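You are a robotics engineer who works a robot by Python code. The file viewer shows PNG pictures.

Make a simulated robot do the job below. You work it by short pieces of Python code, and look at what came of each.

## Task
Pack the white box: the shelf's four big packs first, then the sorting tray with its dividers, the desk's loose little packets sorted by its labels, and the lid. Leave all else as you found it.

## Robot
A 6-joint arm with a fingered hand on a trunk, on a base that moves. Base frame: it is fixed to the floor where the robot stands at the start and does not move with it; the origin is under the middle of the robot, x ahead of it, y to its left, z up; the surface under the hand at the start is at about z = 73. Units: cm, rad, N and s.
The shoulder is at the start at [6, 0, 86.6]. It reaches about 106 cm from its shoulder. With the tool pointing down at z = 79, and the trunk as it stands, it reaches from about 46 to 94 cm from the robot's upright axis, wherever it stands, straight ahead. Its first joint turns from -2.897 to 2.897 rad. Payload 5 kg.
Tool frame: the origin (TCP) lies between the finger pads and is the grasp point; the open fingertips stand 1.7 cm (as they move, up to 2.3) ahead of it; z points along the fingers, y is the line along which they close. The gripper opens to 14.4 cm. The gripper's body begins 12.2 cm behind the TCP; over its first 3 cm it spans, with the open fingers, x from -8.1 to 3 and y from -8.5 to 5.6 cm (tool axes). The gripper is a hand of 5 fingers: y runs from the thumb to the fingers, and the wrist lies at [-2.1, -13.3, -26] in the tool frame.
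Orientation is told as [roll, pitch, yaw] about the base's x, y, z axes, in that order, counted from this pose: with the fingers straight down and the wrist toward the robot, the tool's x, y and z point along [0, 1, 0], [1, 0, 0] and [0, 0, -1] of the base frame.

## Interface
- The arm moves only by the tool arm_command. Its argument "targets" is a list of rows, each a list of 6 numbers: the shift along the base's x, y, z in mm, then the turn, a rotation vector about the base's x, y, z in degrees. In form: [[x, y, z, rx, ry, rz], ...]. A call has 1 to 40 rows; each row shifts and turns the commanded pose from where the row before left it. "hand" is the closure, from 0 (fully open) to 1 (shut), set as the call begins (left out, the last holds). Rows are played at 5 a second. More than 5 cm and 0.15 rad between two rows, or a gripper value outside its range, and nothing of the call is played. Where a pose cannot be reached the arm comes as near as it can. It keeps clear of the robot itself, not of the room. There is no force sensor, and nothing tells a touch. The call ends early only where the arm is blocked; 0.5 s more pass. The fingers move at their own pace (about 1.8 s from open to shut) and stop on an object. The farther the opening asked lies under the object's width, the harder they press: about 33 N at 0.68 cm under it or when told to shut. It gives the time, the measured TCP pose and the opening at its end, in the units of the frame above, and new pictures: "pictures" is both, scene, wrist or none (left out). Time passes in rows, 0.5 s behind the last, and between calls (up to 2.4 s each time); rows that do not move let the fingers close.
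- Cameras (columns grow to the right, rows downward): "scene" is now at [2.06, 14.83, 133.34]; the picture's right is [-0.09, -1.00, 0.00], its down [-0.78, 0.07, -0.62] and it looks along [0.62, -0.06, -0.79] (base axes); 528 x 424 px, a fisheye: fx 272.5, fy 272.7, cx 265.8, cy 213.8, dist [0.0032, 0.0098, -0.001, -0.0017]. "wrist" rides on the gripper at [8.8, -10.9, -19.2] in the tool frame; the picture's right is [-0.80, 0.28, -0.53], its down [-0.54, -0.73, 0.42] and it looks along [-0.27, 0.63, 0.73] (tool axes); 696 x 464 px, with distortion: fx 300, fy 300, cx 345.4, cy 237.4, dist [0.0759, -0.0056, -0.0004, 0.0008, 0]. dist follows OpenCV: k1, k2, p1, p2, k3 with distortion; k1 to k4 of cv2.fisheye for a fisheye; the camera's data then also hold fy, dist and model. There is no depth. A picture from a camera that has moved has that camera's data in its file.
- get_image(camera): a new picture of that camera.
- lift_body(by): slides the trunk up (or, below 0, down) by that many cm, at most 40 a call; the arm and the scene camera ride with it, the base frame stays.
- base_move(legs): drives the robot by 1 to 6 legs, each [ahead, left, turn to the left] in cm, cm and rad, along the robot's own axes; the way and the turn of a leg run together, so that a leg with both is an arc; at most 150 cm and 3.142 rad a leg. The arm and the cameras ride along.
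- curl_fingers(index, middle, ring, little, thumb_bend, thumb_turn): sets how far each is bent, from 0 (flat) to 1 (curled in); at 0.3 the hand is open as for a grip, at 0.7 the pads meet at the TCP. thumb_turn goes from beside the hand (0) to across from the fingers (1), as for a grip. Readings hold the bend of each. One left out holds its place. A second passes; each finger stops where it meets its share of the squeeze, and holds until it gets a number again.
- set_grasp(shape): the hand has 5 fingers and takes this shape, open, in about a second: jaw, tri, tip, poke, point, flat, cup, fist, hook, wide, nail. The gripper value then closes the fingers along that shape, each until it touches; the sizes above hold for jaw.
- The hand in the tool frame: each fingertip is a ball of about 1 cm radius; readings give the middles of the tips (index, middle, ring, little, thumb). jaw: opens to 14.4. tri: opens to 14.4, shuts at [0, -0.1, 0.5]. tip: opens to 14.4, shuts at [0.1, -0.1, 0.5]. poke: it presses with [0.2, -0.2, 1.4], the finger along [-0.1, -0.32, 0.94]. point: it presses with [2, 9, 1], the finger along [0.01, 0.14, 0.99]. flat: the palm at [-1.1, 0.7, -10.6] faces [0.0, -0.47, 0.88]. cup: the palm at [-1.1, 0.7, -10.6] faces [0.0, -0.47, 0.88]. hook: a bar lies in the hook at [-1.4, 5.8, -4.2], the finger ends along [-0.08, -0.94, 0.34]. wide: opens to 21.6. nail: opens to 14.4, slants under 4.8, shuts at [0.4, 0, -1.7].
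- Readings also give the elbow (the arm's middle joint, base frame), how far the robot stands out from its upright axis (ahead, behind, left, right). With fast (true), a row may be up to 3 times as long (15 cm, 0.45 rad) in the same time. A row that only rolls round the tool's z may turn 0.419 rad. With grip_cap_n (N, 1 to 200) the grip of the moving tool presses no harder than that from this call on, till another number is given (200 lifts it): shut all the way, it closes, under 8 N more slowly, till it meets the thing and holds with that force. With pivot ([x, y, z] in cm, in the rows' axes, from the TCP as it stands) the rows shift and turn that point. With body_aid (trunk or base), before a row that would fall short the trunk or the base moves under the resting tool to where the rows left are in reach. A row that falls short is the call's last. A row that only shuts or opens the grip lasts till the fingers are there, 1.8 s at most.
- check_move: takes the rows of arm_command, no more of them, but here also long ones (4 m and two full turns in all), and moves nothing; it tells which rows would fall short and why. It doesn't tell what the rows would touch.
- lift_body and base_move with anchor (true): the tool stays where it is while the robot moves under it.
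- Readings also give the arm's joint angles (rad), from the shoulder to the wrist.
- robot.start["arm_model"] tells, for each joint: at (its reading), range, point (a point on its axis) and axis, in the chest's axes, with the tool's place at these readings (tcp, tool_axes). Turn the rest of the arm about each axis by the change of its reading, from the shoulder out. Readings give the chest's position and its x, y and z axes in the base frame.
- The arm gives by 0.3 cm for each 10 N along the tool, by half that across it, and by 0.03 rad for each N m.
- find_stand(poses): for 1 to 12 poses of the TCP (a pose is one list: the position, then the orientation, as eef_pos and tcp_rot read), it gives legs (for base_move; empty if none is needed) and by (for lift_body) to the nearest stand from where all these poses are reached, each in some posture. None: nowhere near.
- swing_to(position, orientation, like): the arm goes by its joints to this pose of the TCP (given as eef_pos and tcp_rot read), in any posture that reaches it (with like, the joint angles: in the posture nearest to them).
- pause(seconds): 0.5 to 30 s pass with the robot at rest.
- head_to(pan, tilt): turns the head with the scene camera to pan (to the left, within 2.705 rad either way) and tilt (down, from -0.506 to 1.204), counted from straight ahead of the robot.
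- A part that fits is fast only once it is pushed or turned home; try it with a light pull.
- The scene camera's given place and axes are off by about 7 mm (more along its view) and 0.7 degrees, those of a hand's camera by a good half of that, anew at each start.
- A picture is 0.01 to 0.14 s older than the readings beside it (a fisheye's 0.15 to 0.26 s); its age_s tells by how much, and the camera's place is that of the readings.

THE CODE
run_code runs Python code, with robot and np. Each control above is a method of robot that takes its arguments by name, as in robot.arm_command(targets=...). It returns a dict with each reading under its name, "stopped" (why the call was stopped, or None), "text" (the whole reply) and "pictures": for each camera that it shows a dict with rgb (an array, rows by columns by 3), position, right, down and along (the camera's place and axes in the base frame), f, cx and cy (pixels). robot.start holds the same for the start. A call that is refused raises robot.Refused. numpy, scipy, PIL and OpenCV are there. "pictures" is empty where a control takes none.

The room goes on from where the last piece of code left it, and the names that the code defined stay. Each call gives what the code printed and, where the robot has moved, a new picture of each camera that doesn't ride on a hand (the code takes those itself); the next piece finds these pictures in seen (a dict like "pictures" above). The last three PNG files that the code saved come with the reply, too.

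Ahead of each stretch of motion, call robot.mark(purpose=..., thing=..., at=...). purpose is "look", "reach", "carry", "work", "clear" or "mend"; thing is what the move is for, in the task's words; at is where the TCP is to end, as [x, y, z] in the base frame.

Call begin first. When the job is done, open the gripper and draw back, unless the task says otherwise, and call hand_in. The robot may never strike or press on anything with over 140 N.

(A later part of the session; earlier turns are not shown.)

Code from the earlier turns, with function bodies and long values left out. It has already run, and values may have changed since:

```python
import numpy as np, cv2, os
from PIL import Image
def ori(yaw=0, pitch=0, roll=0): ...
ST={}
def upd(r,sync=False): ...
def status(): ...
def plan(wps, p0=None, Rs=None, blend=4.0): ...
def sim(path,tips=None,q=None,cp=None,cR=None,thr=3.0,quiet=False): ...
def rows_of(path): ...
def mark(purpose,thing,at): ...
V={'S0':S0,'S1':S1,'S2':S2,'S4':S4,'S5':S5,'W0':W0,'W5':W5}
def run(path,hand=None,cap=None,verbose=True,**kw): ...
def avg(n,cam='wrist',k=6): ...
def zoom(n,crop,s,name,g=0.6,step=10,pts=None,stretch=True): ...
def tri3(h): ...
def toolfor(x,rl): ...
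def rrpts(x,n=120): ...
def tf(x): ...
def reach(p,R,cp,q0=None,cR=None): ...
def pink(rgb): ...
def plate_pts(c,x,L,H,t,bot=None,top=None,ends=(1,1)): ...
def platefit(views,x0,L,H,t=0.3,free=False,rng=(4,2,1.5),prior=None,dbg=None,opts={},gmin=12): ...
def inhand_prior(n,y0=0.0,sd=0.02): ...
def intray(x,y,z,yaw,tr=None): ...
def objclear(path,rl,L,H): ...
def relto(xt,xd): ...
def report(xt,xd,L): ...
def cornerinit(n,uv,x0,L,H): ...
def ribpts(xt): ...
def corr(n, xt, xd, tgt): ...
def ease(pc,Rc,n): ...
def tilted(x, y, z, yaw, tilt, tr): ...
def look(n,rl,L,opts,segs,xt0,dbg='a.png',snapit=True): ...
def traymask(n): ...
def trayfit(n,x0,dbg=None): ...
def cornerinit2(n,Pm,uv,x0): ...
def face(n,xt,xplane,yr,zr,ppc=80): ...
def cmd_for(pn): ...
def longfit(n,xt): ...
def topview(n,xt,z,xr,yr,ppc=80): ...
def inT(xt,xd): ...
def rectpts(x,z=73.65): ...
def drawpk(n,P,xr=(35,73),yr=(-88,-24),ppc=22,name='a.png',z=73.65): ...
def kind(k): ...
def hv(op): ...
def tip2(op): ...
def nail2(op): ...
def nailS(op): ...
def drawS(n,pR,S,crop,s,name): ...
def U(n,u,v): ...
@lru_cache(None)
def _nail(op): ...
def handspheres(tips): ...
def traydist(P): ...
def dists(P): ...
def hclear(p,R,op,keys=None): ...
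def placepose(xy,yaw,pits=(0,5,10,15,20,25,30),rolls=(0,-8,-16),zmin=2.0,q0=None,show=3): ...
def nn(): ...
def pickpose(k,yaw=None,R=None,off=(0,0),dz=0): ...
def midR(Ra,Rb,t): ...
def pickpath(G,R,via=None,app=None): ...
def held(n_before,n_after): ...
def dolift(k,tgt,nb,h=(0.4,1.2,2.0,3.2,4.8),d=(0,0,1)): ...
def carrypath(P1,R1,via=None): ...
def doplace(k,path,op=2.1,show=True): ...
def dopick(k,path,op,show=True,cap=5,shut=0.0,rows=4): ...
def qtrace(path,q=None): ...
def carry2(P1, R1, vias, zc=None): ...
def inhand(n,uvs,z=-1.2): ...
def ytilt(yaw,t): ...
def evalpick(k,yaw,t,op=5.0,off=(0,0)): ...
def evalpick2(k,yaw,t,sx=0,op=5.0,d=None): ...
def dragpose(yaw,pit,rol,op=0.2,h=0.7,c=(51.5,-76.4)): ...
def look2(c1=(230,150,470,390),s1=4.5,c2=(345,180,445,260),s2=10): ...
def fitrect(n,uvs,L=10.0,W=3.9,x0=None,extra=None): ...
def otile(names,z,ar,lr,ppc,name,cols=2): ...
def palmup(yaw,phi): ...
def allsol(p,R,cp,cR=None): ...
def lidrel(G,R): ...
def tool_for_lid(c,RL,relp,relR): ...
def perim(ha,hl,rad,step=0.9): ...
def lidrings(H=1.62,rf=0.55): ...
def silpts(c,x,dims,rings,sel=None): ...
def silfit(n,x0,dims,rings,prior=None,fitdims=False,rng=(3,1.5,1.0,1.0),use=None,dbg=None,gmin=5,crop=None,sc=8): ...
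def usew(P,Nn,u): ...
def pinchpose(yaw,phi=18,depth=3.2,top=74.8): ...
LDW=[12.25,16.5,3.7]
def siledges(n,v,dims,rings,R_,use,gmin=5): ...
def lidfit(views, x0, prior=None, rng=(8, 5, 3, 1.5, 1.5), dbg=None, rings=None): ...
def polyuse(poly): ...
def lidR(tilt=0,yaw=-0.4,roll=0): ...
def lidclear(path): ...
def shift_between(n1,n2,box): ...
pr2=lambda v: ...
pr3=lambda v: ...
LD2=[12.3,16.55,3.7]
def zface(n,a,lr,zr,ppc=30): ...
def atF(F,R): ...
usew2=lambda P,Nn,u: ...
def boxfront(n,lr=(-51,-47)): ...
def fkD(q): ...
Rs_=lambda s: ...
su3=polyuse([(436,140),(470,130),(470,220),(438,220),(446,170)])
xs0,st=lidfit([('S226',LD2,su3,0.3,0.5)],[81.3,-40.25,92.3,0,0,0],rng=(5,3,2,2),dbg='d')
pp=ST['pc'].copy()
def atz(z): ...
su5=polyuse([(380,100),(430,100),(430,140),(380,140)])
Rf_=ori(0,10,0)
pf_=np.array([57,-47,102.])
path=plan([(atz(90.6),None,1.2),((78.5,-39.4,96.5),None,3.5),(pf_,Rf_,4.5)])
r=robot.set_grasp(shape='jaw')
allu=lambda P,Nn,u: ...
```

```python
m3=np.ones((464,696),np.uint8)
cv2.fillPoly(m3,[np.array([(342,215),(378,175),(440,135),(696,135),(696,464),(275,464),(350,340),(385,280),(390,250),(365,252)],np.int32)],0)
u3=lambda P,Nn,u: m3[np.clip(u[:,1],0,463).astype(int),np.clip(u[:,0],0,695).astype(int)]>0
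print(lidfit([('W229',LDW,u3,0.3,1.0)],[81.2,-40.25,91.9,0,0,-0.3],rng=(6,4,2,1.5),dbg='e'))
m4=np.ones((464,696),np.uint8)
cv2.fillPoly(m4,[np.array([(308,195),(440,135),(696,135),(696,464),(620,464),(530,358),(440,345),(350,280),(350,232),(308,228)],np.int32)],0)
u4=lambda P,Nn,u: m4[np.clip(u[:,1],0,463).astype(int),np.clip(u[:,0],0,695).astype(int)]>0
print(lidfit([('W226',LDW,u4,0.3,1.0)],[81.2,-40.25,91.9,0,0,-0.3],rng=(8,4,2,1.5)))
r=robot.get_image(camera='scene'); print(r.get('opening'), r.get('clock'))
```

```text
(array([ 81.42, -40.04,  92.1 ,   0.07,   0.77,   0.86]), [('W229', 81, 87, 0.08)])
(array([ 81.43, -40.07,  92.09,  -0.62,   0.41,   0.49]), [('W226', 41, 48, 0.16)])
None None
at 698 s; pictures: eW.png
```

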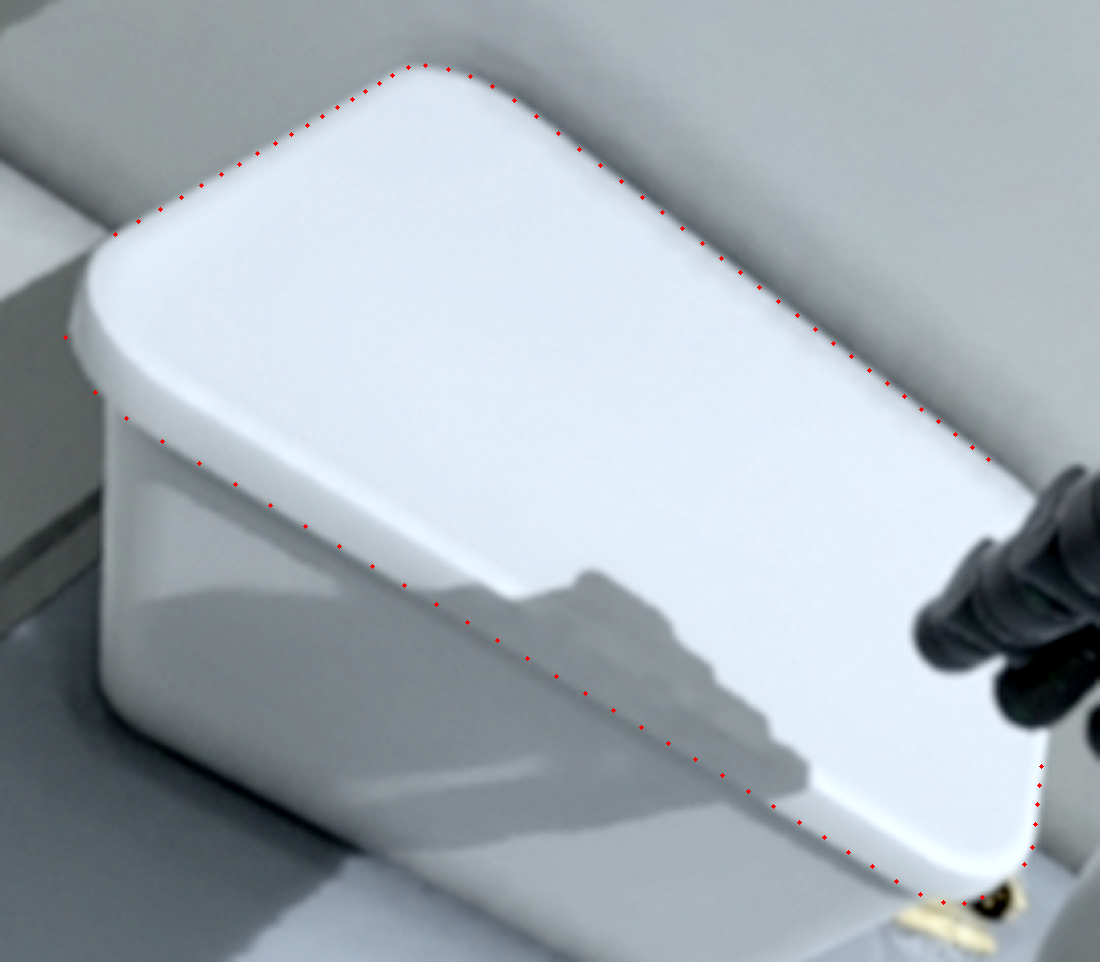

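Request:
hand_in()

```text
Handed in.
```

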